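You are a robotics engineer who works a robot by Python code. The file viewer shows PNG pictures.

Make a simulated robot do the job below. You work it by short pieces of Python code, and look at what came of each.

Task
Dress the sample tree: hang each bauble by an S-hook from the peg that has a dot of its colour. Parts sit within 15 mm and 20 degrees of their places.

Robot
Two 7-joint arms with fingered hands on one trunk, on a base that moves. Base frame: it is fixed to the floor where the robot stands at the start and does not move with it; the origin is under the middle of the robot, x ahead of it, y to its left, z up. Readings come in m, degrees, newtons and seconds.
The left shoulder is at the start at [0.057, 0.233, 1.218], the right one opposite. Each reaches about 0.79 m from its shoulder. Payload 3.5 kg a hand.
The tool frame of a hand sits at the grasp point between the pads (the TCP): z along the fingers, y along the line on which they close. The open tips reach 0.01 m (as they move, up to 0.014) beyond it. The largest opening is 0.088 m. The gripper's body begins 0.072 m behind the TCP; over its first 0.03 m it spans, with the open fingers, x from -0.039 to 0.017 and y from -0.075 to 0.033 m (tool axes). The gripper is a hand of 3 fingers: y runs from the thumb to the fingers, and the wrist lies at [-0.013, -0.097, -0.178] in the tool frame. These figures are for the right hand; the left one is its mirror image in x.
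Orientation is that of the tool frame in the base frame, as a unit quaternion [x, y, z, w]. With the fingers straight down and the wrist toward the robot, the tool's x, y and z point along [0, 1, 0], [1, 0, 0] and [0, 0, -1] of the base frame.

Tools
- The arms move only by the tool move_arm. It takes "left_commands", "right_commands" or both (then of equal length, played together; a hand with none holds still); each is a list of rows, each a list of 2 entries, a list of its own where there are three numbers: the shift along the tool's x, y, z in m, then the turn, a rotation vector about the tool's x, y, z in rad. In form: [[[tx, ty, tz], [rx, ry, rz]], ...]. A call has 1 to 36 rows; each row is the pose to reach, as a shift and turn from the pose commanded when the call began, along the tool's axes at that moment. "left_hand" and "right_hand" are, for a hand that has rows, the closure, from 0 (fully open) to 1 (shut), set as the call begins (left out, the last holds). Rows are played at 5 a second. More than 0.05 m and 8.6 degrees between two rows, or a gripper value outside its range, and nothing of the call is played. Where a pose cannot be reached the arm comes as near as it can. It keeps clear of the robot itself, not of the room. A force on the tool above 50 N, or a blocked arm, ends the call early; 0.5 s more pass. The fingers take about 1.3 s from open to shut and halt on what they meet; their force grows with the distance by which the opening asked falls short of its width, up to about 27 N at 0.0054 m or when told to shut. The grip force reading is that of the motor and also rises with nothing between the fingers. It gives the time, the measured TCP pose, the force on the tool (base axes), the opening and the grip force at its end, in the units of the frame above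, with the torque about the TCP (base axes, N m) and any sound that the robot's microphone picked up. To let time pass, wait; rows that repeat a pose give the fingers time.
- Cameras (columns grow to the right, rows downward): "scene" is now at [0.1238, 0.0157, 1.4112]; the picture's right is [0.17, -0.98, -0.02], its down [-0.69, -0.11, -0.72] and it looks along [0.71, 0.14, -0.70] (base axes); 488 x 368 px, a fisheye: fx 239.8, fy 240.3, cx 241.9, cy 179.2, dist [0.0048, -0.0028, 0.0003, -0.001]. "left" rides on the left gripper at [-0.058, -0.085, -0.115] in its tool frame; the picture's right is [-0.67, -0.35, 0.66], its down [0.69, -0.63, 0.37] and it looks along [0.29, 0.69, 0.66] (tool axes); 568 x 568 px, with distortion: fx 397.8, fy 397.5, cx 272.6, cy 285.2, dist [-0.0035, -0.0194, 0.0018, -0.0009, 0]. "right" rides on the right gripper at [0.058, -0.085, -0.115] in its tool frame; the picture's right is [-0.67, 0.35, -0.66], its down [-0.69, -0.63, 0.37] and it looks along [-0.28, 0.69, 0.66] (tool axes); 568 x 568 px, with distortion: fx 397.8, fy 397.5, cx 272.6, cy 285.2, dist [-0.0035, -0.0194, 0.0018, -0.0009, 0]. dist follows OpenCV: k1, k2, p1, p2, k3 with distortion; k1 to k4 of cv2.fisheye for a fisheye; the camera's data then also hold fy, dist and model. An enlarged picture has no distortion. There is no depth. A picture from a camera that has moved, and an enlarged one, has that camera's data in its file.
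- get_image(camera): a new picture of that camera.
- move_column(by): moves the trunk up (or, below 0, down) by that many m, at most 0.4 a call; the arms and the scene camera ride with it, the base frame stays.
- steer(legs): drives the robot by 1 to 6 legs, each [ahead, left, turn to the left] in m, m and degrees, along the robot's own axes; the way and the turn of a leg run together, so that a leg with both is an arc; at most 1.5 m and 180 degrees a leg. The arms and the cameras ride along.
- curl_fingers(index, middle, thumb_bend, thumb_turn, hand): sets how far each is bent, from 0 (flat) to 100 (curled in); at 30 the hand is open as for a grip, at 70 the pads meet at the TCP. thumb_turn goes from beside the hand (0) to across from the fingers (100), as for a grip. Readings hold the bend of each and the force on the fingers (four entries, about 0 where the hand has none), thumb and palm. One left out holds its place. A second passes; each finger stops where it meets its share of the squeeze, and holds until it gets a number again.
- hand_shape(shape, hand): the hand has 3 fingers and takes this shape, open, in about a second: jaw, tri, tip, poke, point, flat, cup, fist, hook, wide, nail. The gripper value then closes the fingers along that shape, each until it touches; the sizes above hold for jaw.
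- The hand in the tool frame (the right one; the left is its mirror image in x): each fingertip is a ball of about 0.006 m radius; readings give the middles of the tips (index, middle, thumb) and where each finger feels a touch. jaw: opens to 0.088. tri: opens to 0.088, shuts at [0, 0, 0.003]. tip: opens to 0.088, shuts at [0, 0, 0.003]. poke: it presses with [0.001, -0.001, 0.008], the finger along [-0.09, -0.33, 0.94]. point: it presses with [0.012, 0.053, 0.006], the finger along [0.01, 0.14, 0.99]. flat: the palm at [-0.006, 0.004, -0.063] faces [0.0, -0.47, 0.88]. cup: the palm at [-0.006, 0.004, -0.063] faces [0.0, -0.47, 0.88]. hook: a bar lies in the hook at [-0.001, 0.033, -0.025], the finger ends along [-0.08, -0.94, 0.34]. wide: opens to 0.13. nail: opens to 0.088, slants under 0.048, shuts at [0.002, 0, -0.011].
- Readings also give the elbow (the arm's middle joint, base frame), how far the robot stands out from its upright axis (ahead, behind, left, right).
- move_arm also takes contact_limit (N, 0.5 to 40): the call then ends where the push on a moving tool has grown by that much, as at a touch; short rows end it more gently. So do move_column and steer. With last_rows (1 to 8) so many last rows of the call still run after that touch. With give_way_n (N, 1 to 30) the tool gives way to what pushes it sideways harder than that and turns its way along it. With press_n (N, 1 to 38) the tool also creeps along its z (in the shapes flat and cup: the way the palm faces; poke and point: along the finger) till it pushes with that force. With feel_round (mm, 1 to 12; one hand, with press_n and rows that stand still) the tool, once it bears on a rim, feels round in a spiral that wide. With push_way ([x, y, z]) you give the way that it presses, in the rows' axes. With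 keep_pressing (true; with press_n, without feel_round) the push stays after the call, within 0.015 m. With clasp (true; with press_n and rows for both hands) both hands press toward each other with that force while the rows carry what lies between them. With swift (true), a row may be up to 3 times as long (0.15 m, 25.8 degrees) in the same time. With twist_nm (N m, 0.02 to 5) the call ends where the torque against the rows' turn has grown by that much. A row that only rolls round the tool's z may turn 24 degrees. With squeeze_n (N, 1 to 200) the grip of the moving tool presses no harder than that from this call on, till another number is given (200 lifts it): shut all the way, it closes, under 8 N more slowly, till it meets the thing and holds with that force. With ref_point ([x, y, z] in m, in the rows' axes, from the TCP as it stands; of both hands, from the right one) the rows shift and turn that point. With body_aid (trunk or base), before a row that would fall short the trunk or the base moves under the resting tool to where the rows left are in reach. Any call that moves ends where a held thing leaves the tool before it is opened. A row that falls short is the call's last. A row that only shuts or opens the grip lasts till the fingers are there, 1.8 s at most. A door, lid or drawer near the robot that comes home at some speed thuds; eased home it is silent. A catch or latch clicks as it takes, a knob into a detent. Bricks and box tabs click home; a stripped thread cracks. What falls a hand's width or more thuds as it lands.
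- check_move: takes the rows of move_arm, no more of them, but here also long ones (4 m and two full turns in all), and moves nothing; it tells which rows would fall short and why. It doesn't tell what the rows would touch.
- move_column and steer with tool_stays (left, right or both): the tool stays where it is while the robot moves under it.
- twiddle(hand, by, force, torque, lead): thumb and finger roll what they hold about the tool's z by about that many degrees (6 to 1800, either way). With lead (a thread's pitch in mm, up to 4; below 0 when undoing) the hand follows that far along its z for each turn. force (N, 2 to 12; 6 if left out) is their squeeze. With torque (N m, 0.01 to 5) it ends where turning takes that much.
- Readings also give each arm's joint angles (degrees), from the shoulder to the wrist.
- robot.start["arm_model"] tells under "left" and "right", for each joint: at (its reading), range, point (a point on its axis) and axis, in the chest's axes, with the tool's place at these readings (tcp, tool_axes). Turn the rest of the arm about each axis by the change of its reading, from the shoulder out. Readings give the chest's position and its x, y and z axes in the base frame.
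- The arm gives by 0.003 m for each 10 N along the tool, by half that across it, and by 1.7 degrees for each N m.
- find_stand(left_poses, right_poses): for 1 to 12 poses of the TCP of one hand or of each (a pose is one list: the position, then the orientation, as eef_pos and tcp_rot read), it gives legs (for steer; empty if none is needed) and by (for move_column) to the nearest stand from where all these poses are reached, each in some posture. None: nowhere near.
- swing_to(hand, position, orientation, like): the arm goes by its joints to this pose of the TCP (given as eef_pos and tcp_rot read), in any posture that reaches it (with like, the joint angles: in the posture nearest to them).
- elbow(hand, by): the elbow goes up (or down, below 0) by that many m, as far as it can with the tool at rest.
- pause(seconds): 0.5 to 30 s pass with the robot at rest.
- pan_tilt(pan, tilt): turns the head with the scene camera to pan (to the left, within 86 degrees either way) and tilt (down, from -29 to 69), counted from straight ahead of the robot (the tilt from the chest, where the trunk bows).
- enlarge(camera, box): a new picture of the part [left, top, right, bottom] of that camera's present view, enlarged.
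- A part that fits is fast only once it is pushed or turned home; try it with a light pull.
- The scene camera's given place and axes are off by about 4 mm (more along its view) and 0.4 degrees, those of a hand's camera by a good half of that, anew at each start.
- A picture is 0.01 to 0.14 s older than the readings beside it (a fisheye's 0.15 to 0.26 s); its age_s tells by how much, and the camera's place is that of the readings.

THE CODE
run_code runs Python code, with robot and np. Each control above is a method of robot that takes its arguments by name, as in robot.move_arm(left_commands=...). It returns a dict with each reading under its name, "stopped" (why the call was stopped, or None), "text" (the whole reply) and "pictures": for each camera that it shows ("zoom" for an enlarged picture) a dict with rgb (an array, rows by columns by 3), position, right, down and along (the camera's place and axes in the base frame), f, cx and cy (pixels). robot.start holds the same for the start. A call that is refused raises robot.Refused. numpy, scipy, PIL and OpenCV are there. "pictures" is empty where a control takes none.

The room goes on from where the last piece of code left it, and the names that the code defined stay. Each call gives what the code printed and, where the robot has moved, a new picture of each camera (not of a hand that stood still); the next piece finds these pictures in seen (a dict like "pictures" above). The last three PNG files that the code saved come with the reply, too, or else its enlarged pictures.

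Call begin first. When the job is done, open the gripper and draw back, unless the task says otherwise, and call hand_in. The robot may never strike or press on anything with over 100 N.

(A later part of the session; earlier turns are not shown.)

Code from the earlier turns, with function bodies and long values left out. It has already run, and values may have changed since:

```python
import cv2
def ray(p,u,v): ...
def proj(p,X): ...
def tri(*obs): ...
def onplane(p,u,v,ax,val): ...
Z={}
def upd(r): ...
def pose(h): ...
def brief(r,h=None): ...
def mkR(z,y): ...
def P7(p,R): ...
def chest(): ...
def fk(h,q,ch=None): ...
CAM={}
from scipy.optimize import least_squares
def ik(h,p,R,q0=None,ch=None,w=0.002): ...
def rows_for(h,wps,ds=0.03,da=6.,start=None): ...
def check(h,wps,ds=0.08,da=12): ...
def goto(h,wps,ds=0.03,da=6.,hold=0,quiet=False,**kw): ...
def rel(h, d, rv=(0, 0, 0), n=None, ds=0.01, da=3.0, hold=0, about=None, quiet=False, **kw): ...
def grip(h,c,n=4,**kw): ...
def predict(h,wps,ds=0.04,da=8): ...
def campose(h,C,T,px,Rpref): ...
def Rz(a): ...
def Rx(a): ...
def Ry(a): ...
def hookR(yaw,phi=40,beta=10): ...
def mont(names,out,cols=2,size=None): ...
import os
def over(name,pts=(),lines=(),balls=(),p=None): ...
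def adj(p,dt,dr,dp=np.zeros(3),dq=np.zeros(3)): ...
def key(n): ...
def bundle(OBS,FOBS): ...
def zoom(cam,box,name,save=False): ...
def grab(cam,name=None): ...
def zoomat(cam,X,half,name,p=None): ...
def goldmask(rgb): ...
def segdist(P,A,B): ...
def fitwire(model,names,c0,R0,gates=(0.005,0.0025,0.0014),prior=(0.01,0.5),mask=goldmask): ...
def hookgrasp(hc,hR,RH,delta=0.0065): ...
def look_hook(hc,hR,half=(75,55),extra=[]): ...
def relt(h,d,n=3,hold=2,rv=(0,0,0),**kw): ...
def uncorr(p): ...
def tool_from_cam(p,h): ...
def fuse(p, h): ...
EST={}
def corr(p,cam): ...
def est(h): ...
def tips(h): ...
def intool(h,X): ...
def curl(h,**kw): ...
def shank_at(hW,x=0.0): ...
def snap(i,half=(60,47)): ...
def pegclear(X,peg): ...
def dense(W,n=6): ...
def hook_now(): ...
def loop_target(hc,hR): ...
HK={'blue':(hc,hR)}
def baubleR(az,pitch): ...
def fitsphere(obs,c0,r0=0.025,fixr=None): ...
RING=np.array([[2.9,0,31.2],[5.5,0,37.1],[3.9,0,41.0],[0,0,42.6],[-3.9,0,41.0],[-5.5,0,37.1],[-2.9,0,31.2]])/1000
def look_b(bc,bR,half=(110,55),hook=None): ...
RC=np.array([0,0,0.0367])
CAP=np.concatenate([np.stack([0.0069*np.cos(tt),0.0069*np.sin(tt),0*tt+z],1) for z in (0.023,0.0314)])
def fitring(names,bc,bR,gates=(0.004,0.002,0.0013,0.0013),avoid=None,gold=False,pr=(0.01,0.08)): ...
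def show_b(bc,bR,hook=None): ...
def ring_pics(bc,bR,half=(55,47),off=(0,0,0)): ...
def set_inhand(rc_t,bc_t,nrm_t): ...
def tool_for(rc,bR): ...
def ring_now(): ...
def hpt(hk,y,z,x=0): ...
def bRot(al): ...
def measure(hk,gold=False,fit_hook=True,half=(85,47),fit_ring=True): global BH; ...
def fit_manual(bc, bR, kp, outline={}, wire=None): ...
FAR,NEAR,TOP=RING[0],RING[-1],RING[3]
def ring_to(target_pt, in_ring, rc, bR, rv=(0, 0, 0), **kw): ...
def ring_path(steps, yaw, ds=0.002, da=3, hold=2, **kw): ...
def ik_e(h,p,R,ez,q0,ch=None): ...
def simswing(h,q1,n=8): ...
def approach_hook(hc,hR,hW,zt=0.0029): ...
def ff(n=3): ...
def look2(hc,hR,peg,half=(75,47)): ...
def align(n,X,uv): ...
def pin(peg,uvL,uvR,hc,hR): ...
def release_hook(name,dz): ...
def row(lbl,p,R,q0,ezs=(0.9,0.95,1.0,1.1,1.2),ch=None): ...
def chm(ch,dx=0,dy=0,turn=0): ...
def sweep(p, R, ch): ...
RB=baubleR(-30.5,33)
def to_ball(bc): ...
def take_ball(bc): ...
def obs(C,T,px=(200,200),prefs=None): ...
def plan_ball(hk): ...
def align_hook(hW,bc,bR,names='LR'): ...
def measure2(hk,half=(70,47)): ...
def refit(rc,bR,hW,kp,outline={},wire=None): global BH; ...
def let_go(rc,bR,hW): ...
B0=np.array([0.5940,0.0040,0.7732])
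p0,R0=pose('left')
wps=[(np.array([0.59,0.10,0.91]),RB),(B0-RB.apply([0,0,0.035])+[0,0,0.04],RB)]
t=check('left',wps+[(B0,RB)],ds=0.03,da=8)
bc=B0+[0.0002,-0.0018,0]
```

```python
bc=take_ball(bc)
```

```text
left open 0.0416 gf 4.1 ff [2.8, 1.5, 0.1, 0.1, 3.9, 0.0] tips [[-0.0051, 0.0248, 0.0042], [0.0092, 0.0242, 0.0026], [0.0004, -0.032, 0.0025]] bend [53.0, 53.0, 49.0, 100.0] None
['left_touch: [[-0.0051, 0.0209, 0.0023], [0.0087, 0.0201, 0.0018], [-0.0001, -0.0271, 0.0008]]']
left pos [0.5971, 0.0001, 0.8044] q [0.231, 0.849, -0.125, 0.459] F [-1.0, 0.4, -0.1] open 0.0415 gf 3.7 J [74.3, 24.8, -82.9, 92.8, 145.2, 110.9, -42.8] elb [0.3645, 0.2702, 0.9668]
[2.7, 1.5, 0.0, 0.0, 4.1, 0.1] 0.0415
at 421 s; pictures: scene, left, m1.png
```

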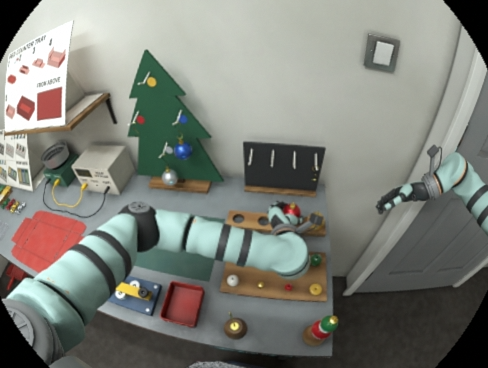

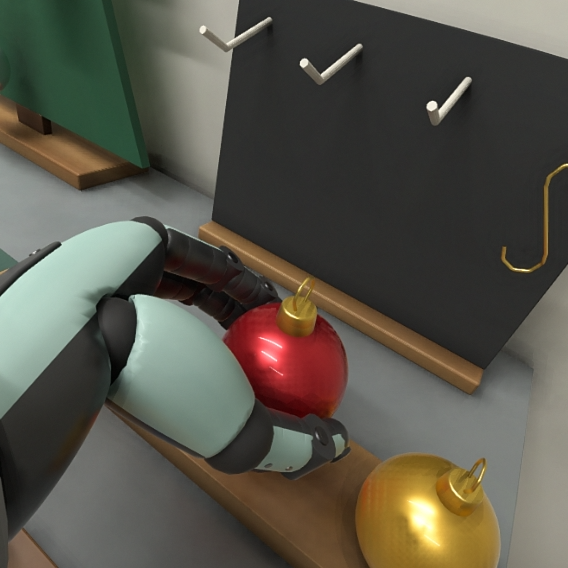

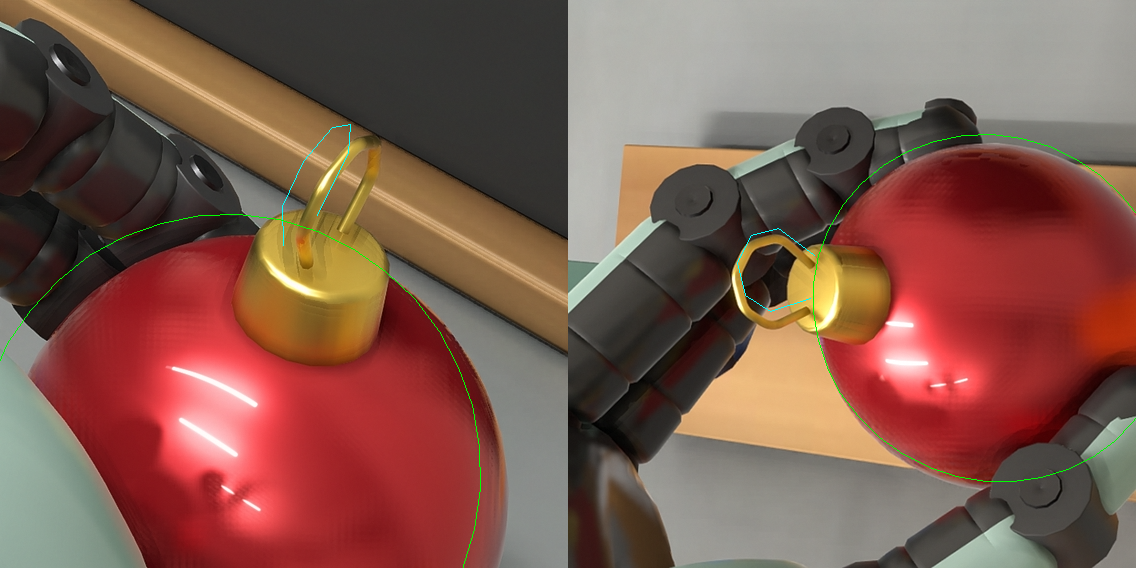

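```python
bc,bR=fit_manual(bc,Rz(4.5),[('L',NEAR,306,264),('L',FAR,344,231),('R',NEAR,240,311),('R',FAR,244,264)],
  outline={'L':[(505,500),(230,238),(60,325)],'R':[(420,143),(247,330),(390,484)]},wire={'L':[(375,142),(322,192),(364,190)],'R':[(170,285),(200,239),(200,323)]})
rc=bc+bR.apply(RC);BH=(intool('left',rc),EST['left'][1].inv()*bR);print(BH[0]*1000,intool('left',bc)*1000);show_b(bc,bR)
p0,R0=pose('left')
r=goto('left',[(p0+[0.005,0.02,0.045],R0),(np.array([0.59,0.14,0.865]),R0),(np.array([0.56,0.26,0.85]),R0)],ds=0.014,hold=1)
r=upd(robot.move_column(by=0.10,contact_limit=10));brief(r);print(r['chest position'],r['left_finger forces'])
name='red';hk=(HK[name][0],Rz(HK[name][1].as_euler('ZYX',degrees=True)[0])*Rx(0.5));YAW=28.
tipw,pA,RA,rest=plan_ball(hk);print(pA,pA+RA.apply(CAM['left'][0]))
wps=[(np.array([0.55,0.37,0.95]),tool_for(tipw,bRot(35))[1]),(pA+[-0.05,0,0],RA)]
t=check('left',wps+rest,ds=0.03,da=8);print(t);predict('left',wps+rest,ds=0.05,da=15)
```

```text
ball [ 0.5914 -0.0009  0.8062] zyx [ 4.3 -0.1 -1.1] res [ 1.1 -2.7 -0.2 -1.9  1.7 -0.2  1.8  1.5 -1.4 -1.8 -0.9  0.8  1.2 -0.9  0.4  0.7  1.1  0.7  1.8  0.4]
[-30.0111  -2.2181 -25.7943] [ 0.4844 -2.7616 -5.383 ]
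left pos [0.5603, 0.2606, 0.8501] q [0.232, 0.848, -0.125, 0.46] F [-0.1, 0.9, 0.2] open 0.041 gf 4.1 J [54.4, 73.4, -68.2, 124.6, 153.5, 85.4, -35.7] elb [0.2398, 0.4939, 1.0337]
 err mm [0.3 0.6 0.1] deg 0.20
left pos [0.5605, 0.2603, 0.9486] q [0.231, 0.849, -0.125, 0.459] F [0.7, 0.4, -0.5] open 0.041 gf 4.3 J [37.7, 61.6, -51.3, 115.3, 155.7, 79.5, -48.8] elb [0.1955, 0.4745, 1.077]
right pos [0.5516, -0.2036, 1.0173] q [-0.623, -0.462, -0.01, 0.631] F [0.7, -0.1, 0.1] open 0.0076 gf 0.1 J [68.5, 52.5, -58.3, 53.0, -79.1, 99.8, -171.4] elb [0.2985, -0.4069, 1.1522]
[0.0008, 0.0008, 1.1979] [2.4, 1.2, 0.0, 0.0, 3.6, 0.0]
[0.6255 0.4925 0.9597] [0.5844 0.3538 1.0134]
every row is in reach
left fingertips at the last pose, as now bent (base frame): [[0.656, 0.47, 0.924], [0.648, 0.471, 0.913], [0.646, 0.415, 0.92]]
[ 43.  62. -56. 114. 151.  96. -60.] e0.00 elb [0.21  0.474 1.093] wr [0.382 0.25  1.041]
[ 48.  63. -62. 112. 144. 111. -71.] e0.00 elb [0.225 0.469 1.106] wr [0.393 0.246 1.038]
[ 54.  62. -70. 107. 136. 126. -82.] e0.00 elb [0.241 0.461 1.117] wr [0.409 0.246 1.026]
[ 52.  65. -68. 104. 140. 117. -81.] e0.00 elb [0.228 0.473 1.124] wr [0.419 0.283 1.026]
[ 50.  68. -66. 100. 144. 109. -80.] e0.00 elb [0.217 0.483 1.131] wr [0.43  0.32  1.027]
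[ 50.  70. -65.  95. 148. 100. -79.] e0.00 elb [0.21  0.489 1.137] wr [0.44  0.357 1.027]
[ 52.  66. -65.  88. 149.  96. -80.] e0.00 elb [0.225 0.477 1.129] wr [0.465 0.357 1.027]
[ 54.  63. -64.  81. 151.  92. -80.] e0.00 elb [0.241 0.463 1.122] wr [0.49  0.357 1.027]
[ 54.  59. -65.  78. 149.  93. -79.] e0.00 elb [0.249 0.452 1.112] wr [0.497 0.345 1.013]
[ 51.  59. -60.  79. 153.  88. -70.] e0.00 elb [0.243 0.454 1.104] wr [0.494 0.347 1.014]
[ 48.  58. -55.  79. 156.  82. -61.] e0.00 elb [0.235 0.455 1.093] wr [0.491 0.352 1.012]
[ 45.  58. -51.  79. 159.  75. -53.] e0.00 elb [0.226 0.458 1.085] wr [0.486 0.36  1.012]
[ 41.  57. -44.  79. 162.  69. -45.] e0.00 elb [0.217 0.458 1.072] wr [0.482 0.368 1.008]
at 433 s; pictures: scene, right, left, m1.png
```

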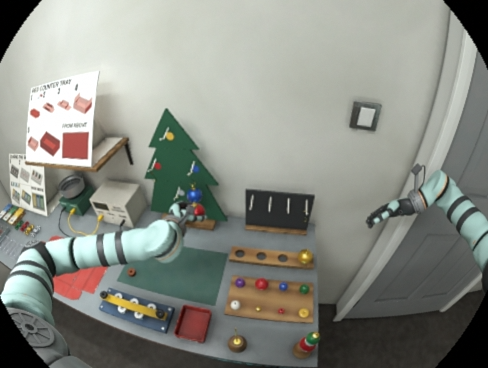

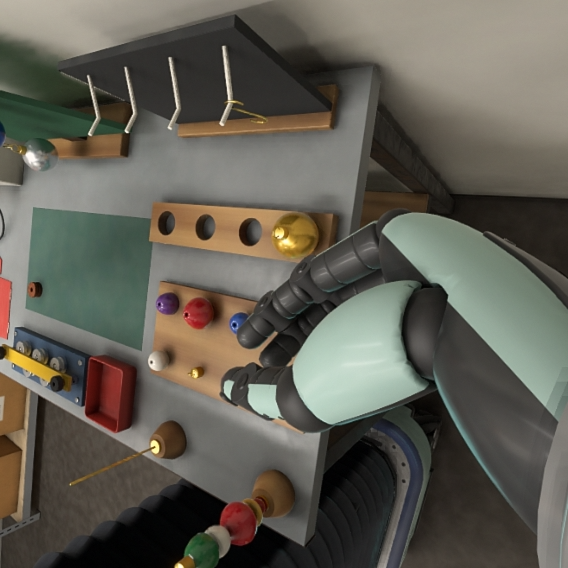

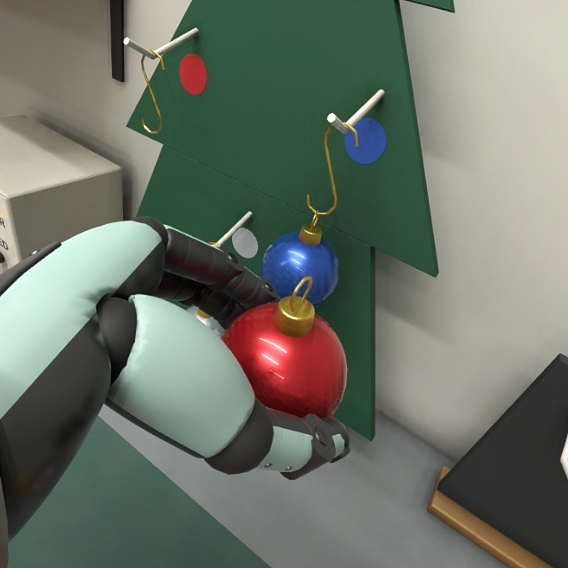

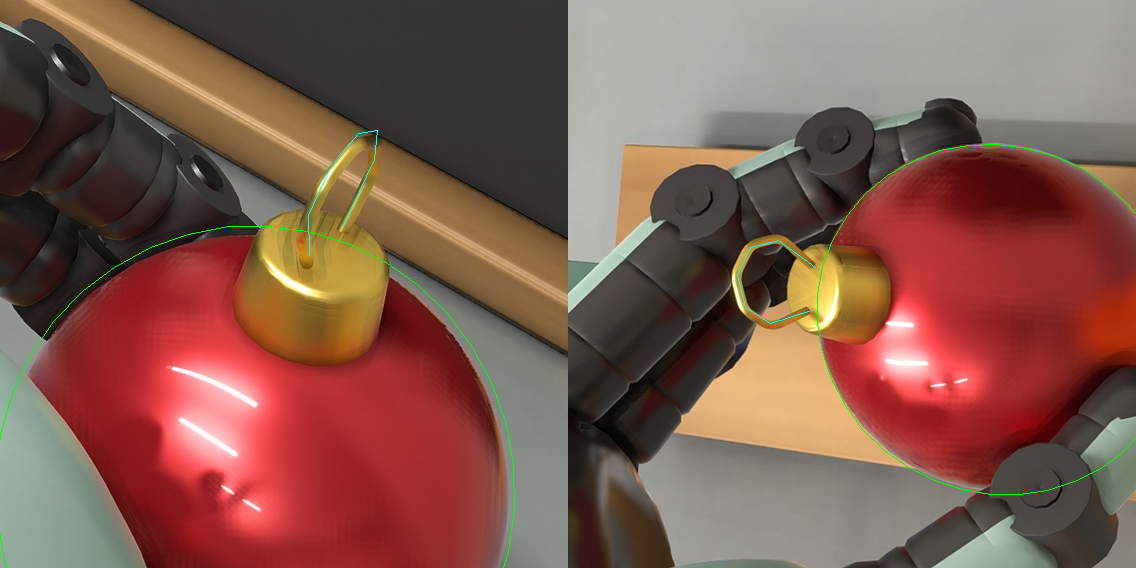

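```python
YAW=26.;tipw,pA,RA,rest=plan_ball(hk)
wps=[(np.array([0.55,0.37,0.95]),tool_for(tipw,bRot(35))[1]),(pA+[-0.05,0,0],RA)]
t=check('left',wps+rest,ds=0.03,da=8);assert t.startswith('every'),t
r=goto('left',wps,ds=0.012,da=3,hold=1);print(r['left_finger forces'],r['left_opening'])
obs([0.55,-0.04,1.07],tipw,px=(190,210))
r=goto('left',(pA+[-0.012,0,0],RA),ds=0.008,hold=2)
rc,bR,hW=measure2(hk,half=(85,47))
```

```text
left pos [0.5771, 0.4925, 0.9603] q [0.223, 0.901, 0.262, 0.265] F [-0.2, 0.2, -0.4] open 0.041 gf 4.4 J [47.2, 71.0, -62.7, 95.7, 147.3, 97.2, -78.6] elb [0.1999, 0.4911, 1.1344]
 err mm [ 0.1846 -0.5159  0.6398] deg 0.33
[2.2, 1.1, 0.0, 0.0, 3.2, 0.1] 0.041
roll 15
right pos [0.5311, 0.0976, 0.999] q [-0.424, -0.508, -0.235, 0.712] F [0.1, -0.8, 0.6] open 0.0076 gf 0.0 J [56.5, 16.7, -41.8, 56.6, -68.1, 59.3, -170.8] elb [0.301, -0.2619, 1.0314]
 err mm [-1.9479  1.3114 -0.6292] deg 0.07
left pos [0.6148, 0.4951, 0.9601] q [0.223, 0.901, 0.263, 0.263] F [0.2, -0.1, -0.4] open 0.0413 gf 4.1 J [50.4, 65.3, -61.5, 85.6, 149.3, 91.8, -80.1] elb [0.2245, 0.473, 1.1255]
 err mm [-0.1154  2.0841  0.4398] deg 0.10
L shift mm [ 1.9 -1.   0.6] 1500
R shift mm [ 2.2 -0.3  0.5] 1500
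wire in ring frame [[6.4, -35.3, 2.9], [7.8, -29.2, 0.5], [8.4, -22.9, 3.1]]
at 444 s; pictures: scene, right, left, m1.png
```

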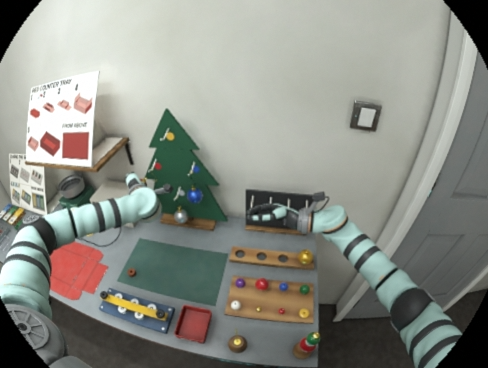

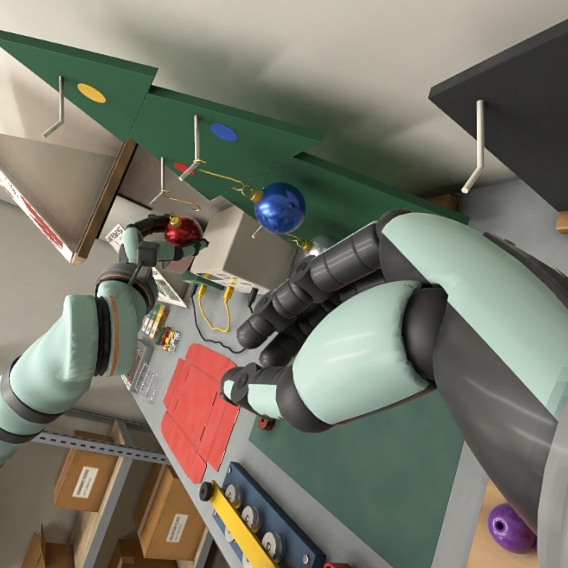

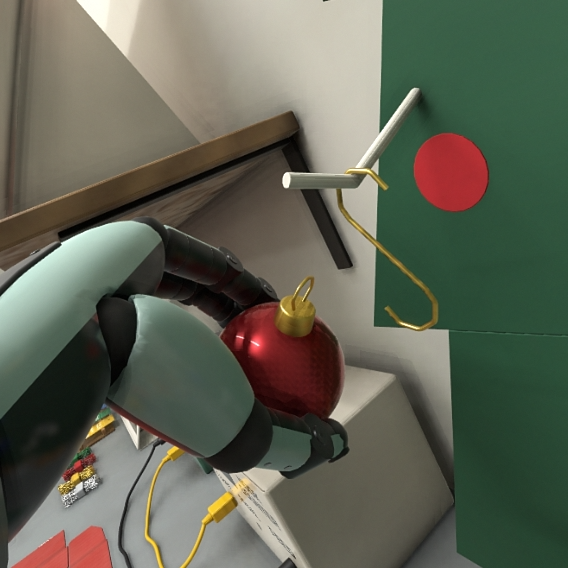

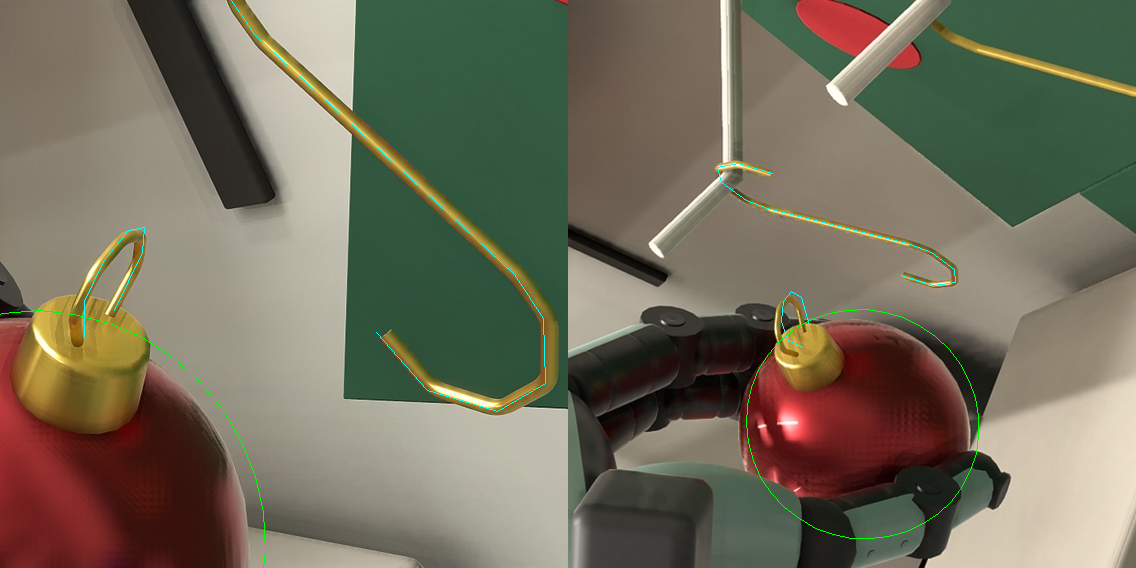

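```python
rc,bR=refit(rc,bR,hW,[('L',NEAR,77,342),('L',FAR,112,313),('R',NEAR,227,355),('R',FAR,235,326)],outline={'L':[(247,540),(203,400)],'R':[(172,430),(290,320),(403,430)]},wire={'L':[(139,234),(92,272),(134,268)],'R':[(222,297),(210,320)]})
ring_to(hW[-1],[0,-9,1.5],rc,bR,ds=0.003,hold=2)
rc,bR,hW=measure2(hk)
```

```text
ball [0.6107 0.4868 0.9632] zyx [25.7  1.9 46.2] res [-0.1 -1.6 -1.1 -0.4  1.4 -1.7  1.3  3.4 -1.2  0.4 -0.9 -0.9  0.1  0.9  0.1  0.7  0.3  0.2]
in hand [-30.517   -4.2317 -28.4973] [ 0.5606 -4.5368 -8.9785] wire in ring frame [[10.1, -34.4, 2.0], [11.3, -28.4, -0.6], [11.7, -22.0, 1.9]]
left pos [0.6292, 0.4892, 0.9501] q [0.223, 0.901, 0.263, 0.263] F [-0.5, -0.4, -0.3] open 0.0414 gf 4.2 J [51.2, 61.7, -61.5, 80.5, 149.1, 89.5, -79.6] elb [0.2354, 0.4628, 1.1141]
L shift mm [ 2.3 -0.7  1.5] 1500
R shift mm [ 2.3 -0.3  0.6] 1500
wire in ring frame [[-1.3, -21.3, 1.0], [-0.1, -15.3, -1.5], [0.3, -8.9, 0.9]]
at 446 s; pictures: scene, left, m1.png
```

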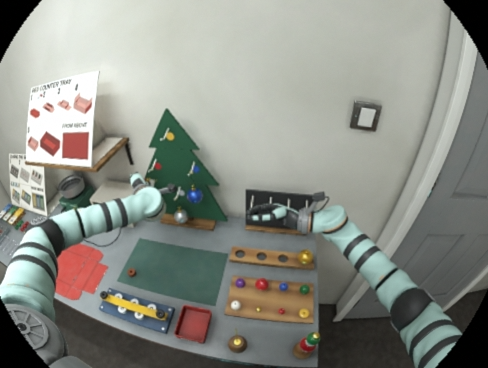

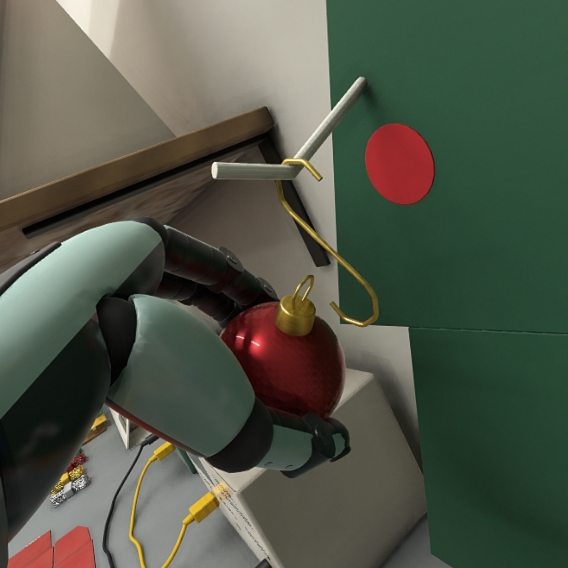

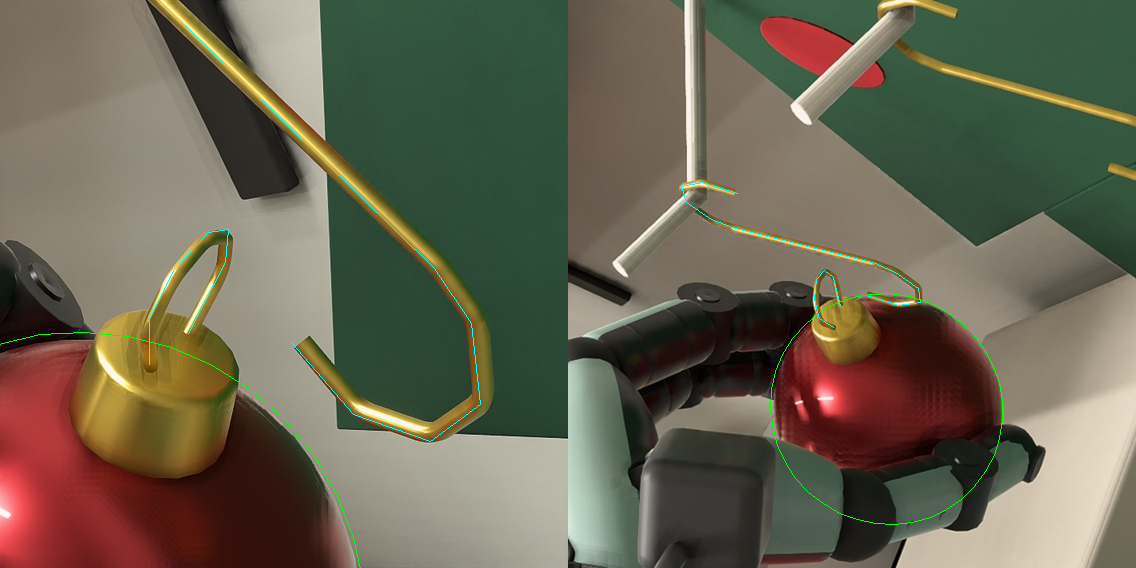

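```python
def align_hook(hW,bc,bR,names='LR'):
    for n in names:
        m=goldmask(Z[n]['rgb']).astype(np.uint8);p=Z[n];sc=p['f']/((hW.mean(0)-p['position'])@p['along'])
        u,v=proj(p,bc);cv2.circle(m,(int(u),int(v)),int(0.026*sc),0,-1)
        cv2.fillConvexPoly(m,cv2.convexHull(proj(p,np.r_[bR.apply(CAP*[1.3,1.3,1.0]),bR.apply(RING*[1.3,1,1.04])]+bc).astype(np.int32)),0)
        P=np.argwhere(m)[:,::-1].astype(float);x=np.zeros(3);d=hW[-2]-p['position'];d/=np.linalg.norm(d)
        def dist(Q,x): uv=proj(p,hW-x);return segdist(Q,uv[:-1],uv[1:])/sc
        for g in (0.006,0.003,0.0015,0.0013):
            Q=P[dist(P,x)<g];Q=Q[np.random.RandomState(0).permutation(len(Q))[:1500]]
            x=least_squares(lambda x:np.r_[dist(Q,x)*1000,(x@d)*(150 if n=='L' and g<0.002 else 1e4)],x,loss='soft_l1',f_scale=0.8,x_scale=0.001).x
        Z[n]=dict(p);Z[n]['position']=p['position']+x;print(n,'shift mm',(x*1000).round(1),'depth %.1f'%(x@d*1000),len(Q))
        if n=='L': EST['left']=(EST['left'][0]+x,EST['left'][1])
align_hook(hW,rc-bR.apply(RC),bR,'L')
rc,bR=refit(rc,bR,hW,[('L',NEAR,151,367),('L',FAR,189,331),('R',NEAR,264,328),('R',FAR,272,299)],outline={'L':[(350,545),(290,445)],'R':[(207,400),(330,295),(434,410)]},wire={'L':[(226,236),(170,285),(218,280)],'R':[(258,271),(247,295)]})
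show_b(rc-bR.apply(RC),bR,hW);os.rename('m1.png','m0.png')
yaw=26.
ring_path([(hW[-1],[0,-2,1.0],45),(hW[-1],[0,3,1.0],45),(hW[-2],[0,0,0],42)],yaw)
rc,bR,hW=measure2(hk,half=(60,47))
```

```text
L shift mm [-4.4 -6.1  2.4] depth -7.9 1500
ball [0.6264 0.4893 0.9525] zyx [26.   2.3 45.1] res [ 1.1 -1.9  0.1  0.8  0.4 -2.2  0.1  3.6  0.7 -1.8 -0.5 -0.2  0.1  1.4  0.3  0.6  0.4  0.9]
in hand [-26.7355   5.4188 -17.7839] [4.2533 4.3212 1.8473] wire in ring frame [[-5.8, -24.8, 5.2], [-4.6, -18.7, 2.8], [-4.2, -12.4, 5.3]]
left pos [0.6345, 0.4741, 0.9378] q [0.211, 0.898, 0.256, 0.289] F [0.3, 0.2, -1.1] open 0.0414 gf 3.5 J [50.2, 58.7, -61.2, 79.3, 145.7, 90.4, -75.7] elb [0.2392, 0.4542, 1.1034]
L shift mm [ 1.5 -2.   1.2] depth -1.3 1500
R shift mm [ 2.3 -0.3  0.5] depth -0.0 1500
wire in ring frame [[-7.2, -6.9, 5.9], [-5.9, -0.8, 3.8], [-5.3, 5.4, 6.7]]
at 448 s; pictures: scene, left, m0.png, m1.png
```

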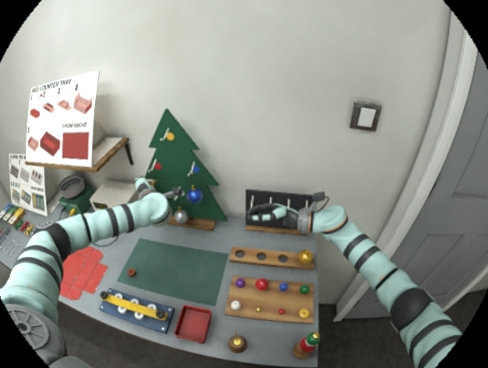

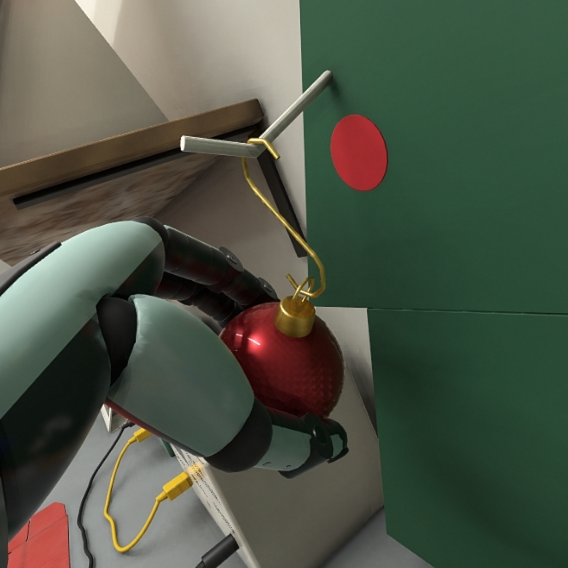

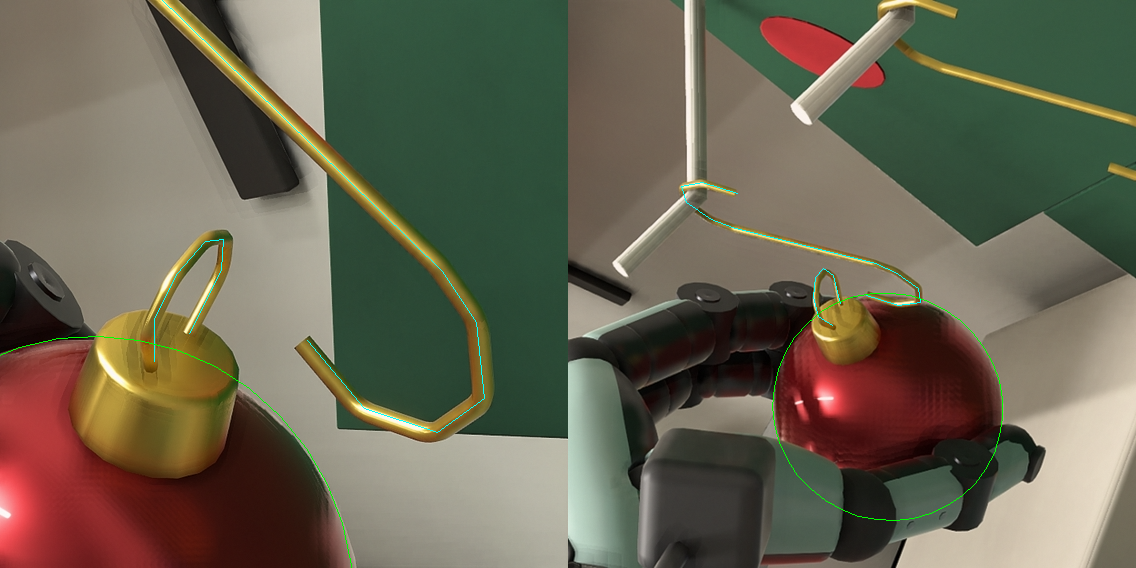

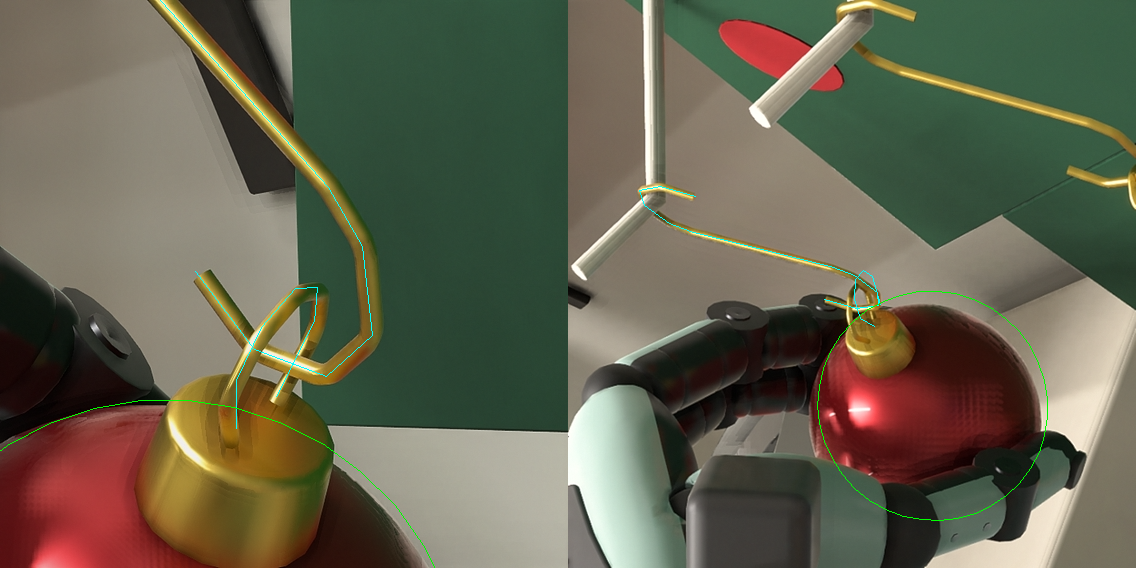

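```python
def align_hook(hW,bc,bR,names='LR'):
    for n in names:
        m=goldmask(Z[n]['rgb']).astype(np.uint8);p=Z[n];sc=p['f']/((hW.mean(0)-p['position'])@p['along'])
        u,v=proj(p,bc);cv2.circle(m,(int(u),int(v)),int(0.026*sc),0,-1)
        cv2.fillConvexPoly(m,cv2.convexHull(proj(p,np.r_[bR.apply(CAP*[1.3,1.3,1.0]),bR.apply(RING*[1.3,1,1.04])]+bc).astype(np.int32)),0)
        P=np.argwhere(m)[:,::-1].astype(float);uv=proj(p,hW);x=np.zeros(2)
        for g in (0.006,0.003,0.0015,0.0013):
            Q=P[segdist(P-x,uv[:-1],uv[1:])<g*sc];Q=Q[np.random.RandomState(0).permutation(len(Q))[:1500]]
            x=least_squares(lambda x:segdist(Q-x,uv[:-1],uv[1:])/sc*1000,x,loss='soft_l1',f_scale=0.8).x
        c=hW[-2];e=align(n,c,proj(p,c)+x);print(n,'shift mm',(e*1000).round(1),len(Q))
        if n=='L': EST['left']=(EST['left'][0]+e,EST['left'][1])
rc,bR=refit(rc,bR,hW,[('L',NEAR,231,447),('L',FAR,277,401),('R',NEAR,298,341)],outline={'L':[(415,555)],'R':[(243,420),(365,306),(472,420)]},wire={'L':[(318,292),(250,340),(312,340)],'R':[(291,284),(281,310)]})
show_b(rc-bR.apply(RC),bR,hW)
```

```text
ball [0.6286 0.4687 0.9405] zyx [24.   2.  43.6] res [-0.9 -1.8 -0.4  1.5  1.3  0.2 -0.5 -0.9 -0.2 -0.6  0.5  0.7  0.   0.2  0.3]
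in hand [-29.1116  -2.3389 -25.8108] [ 2.0833 -2.6274 -6.4798] wire in ring frame [[1.9, -3.2, -0.1], [2.9, 2.9, -2.4], [3.2, 9.2, 0.4]]
at 448 s; pictures: m1.png
```

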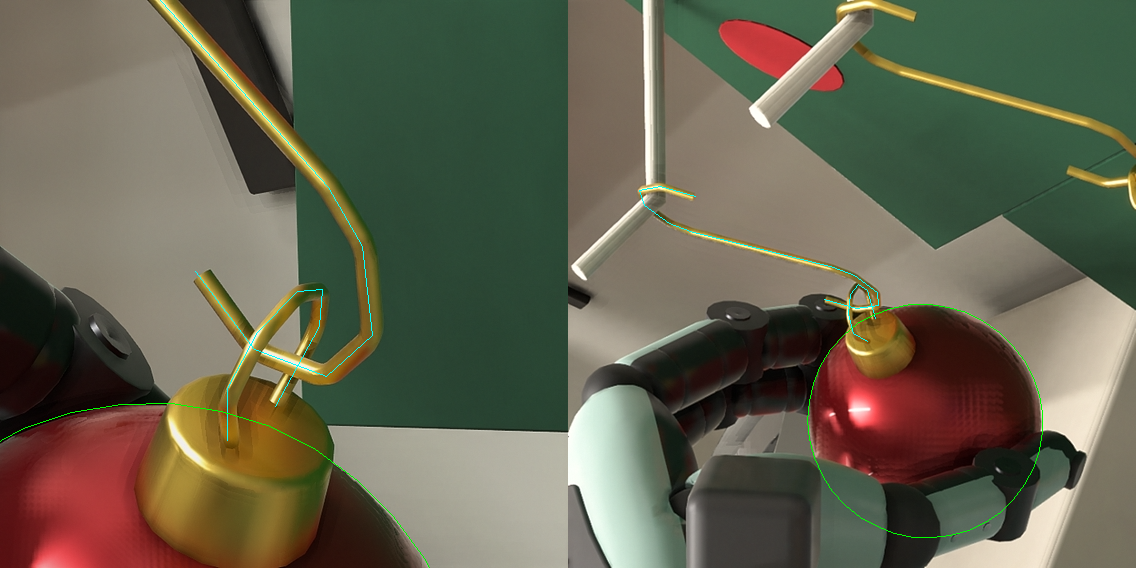

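```python
yaw=25.
ring_path([((hW[-2]+hW[-3])/2,[0,0,0.3],40),((hW[-2]+hW[-3])/2,[0,0,0.5],22),(hW[-3],[0,0,1],0)],yaw,da=2.5)
rc,bR,hW=measure2(hk,half=(60,47))
```

```text
left pos [0.6471, 0.4484, 0.9246] q [0.043, 0.873, -0.018, 0.486] F [0.1, 0.1, 0.3] open 0.0411 gf 3.7 J [41.1, 57.2, -45.7, 80.6, 159.8, 70.5, -41.6] elb [0.2167, 0.4588, 1.076]
L shift mm [ 2.2 -0.6  1.4] 1500
R shift mm [ 2.5 -0.3  0.5] 1500
wire in ring frame [[-0.5, -0.3, 0.2], [0.8, 5.7, 2.7], [1.4, 8.4, 9.0]]
at 453 s; pictures: scene, left, m1.png
```

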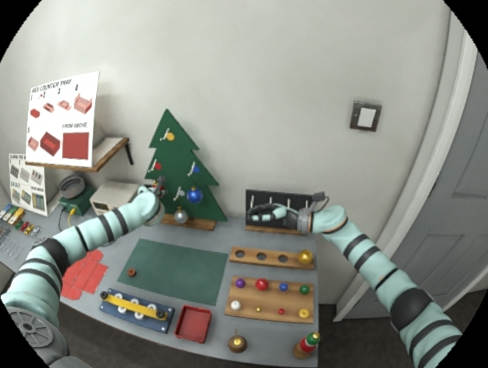

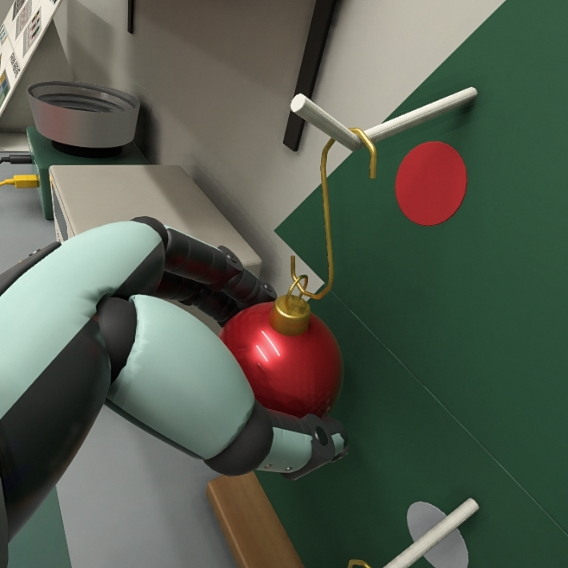

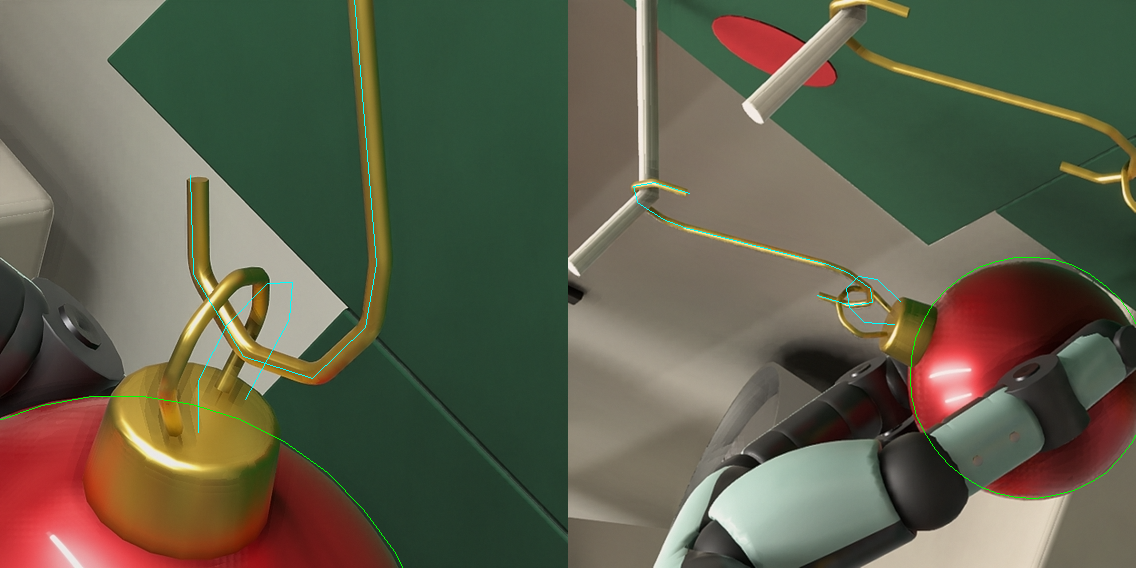

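```python
rc,bR=refit(rc,bR,hW,[('L',NEAR,175,434),('L',FAR,224,392),('R',NEAR,316,334),('R',FAR,322,310)],outline={'L':[(397,555)],'R':[(342,385),(462,258),(465,498)]},wire={'L':[(258,274),(198,325),(257,320)],'R':[(272,315),(298,287)]})
ang=bR.as_euler('ZYX',degrees=True)
Q=Rz(ang[0])*bR.inv();rv=np.degrees(Q.as_rotvec());print(ang,rv)
ring_to(hW[-3],[0,0,2.0],rc,bR,rv=rv,ds=0.0015,da=1.5,hold=2)
rc,bR,hW=measure2(hk,half=(60,47))
```

```text
ball [0.6418 0.444  0.9291] zyx [27.2 -2.4 -2.2] res [ 0.4 -0.5  0.   0.5  1.2 -0.9  0.4 -0.  -0.2 -1.6  0.1  0.1  0.   0.5  0.3  0.5  1.1]
in hand [-28.7349  -3.0692 -28.7204] [ 1.3356 -3.8096 -7.6941] wire in ring frame [[2.1, -1.0, -1.1], [3.7, 4.8, 1.6], [4.6, 7.2, 7.9]]
[27.2417 -2.3673 -2.1526] [0.83   3.0897 0.0445]
left pos [0.6464, 0.4475, 0.9215] q [0.045, 0.885, -0.015, 0.463] F [-0.1, 0.4, -0.4] open 0.0411 gf 4.1 J [42.3, 57.3, -46.5, 80.0, 162.5, 71.6, -45.1] elb [0.2185, 0.4571, 1.0782]
L shift mm [ 2.  -0.3  1.3] 1500
R shift mm [ 2.5 -0.4  0.5] 1500
wire in ring frame [[0.6, 0.1, 2.2], [2.1, 6.1, 4.8], [2.7, 8.7, 11.1]]
at 454 s; pictures: scene, left, m1.png
```

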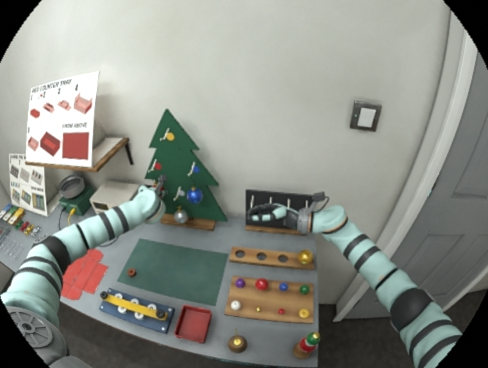

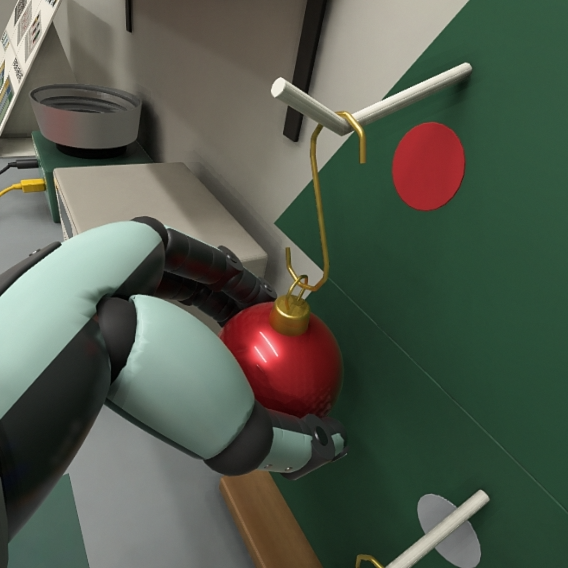

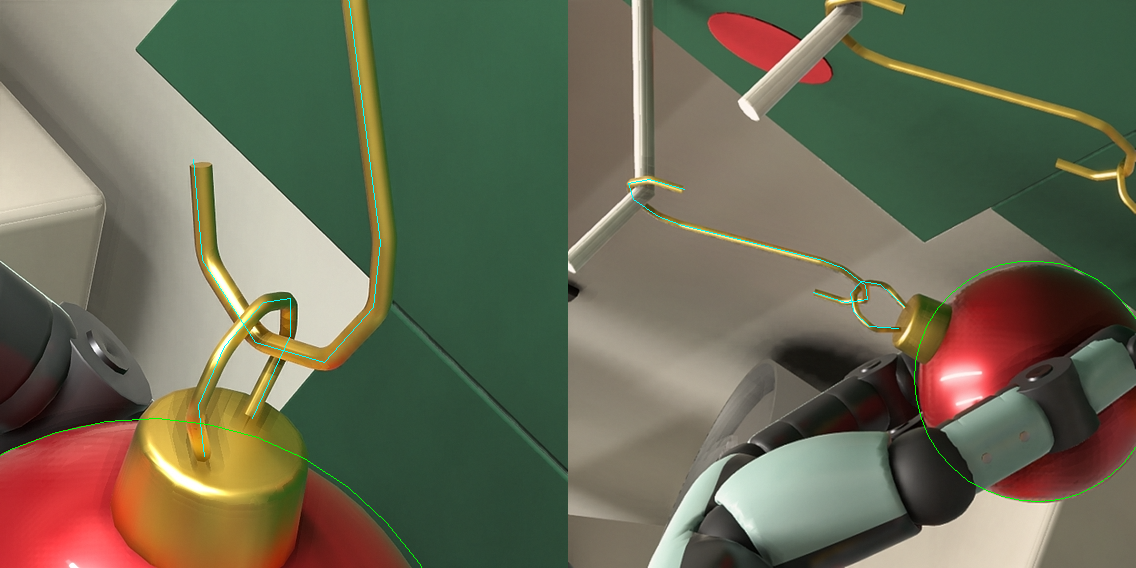

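```python
let_go(rc,bR,hW)
```

```text
left pos [0.6473, 0.4479, 0.9194] q [0.044, 0.885, -0.015, 0.463] F [0.9, 0.4, 1.7] open 0.0411 gf 4.2 J [42.3, 57.0, -46.5, 79.5, 162.4, 71.2, -45.0] elb [0.2199, 0.4563, 1.0788]
L shift mm [ 1.8 -0.4  1.1] 1500
R shift mm [ 2.  -0.2  0.6] 1500
wire in ring frame [[0.2, -0.4, 4.5], [1.7, 5.6, 7.0], [2.3, 8.1, 13.4]]
left open 0.0506 gf 0.1 ff [0.0, 0.0, 0.0, 0.1, 0.0, 0.0] tips [[-0.0046, 0.0311, 0.0028], [0.0107, 0.0316, 0.0043], [0.0006, -0.033, 0.0025]] bend [47.0, 46.0, 48.0, 99.0] None
left open 0.0619 gf 0.1 ff [0.0, 0.0, 0.0, 0.0, 0.0, 0.1] tips [[-0.0059, 0.0368, 0.003], [0.0099, 0.0383, 0.0039], [0.0002, -0.0373, 0.0023]] bend [42.0, 41.0, 43.0, 99.0] None
at 460 s; pictures: scene, left, m1.png, m2.png
```

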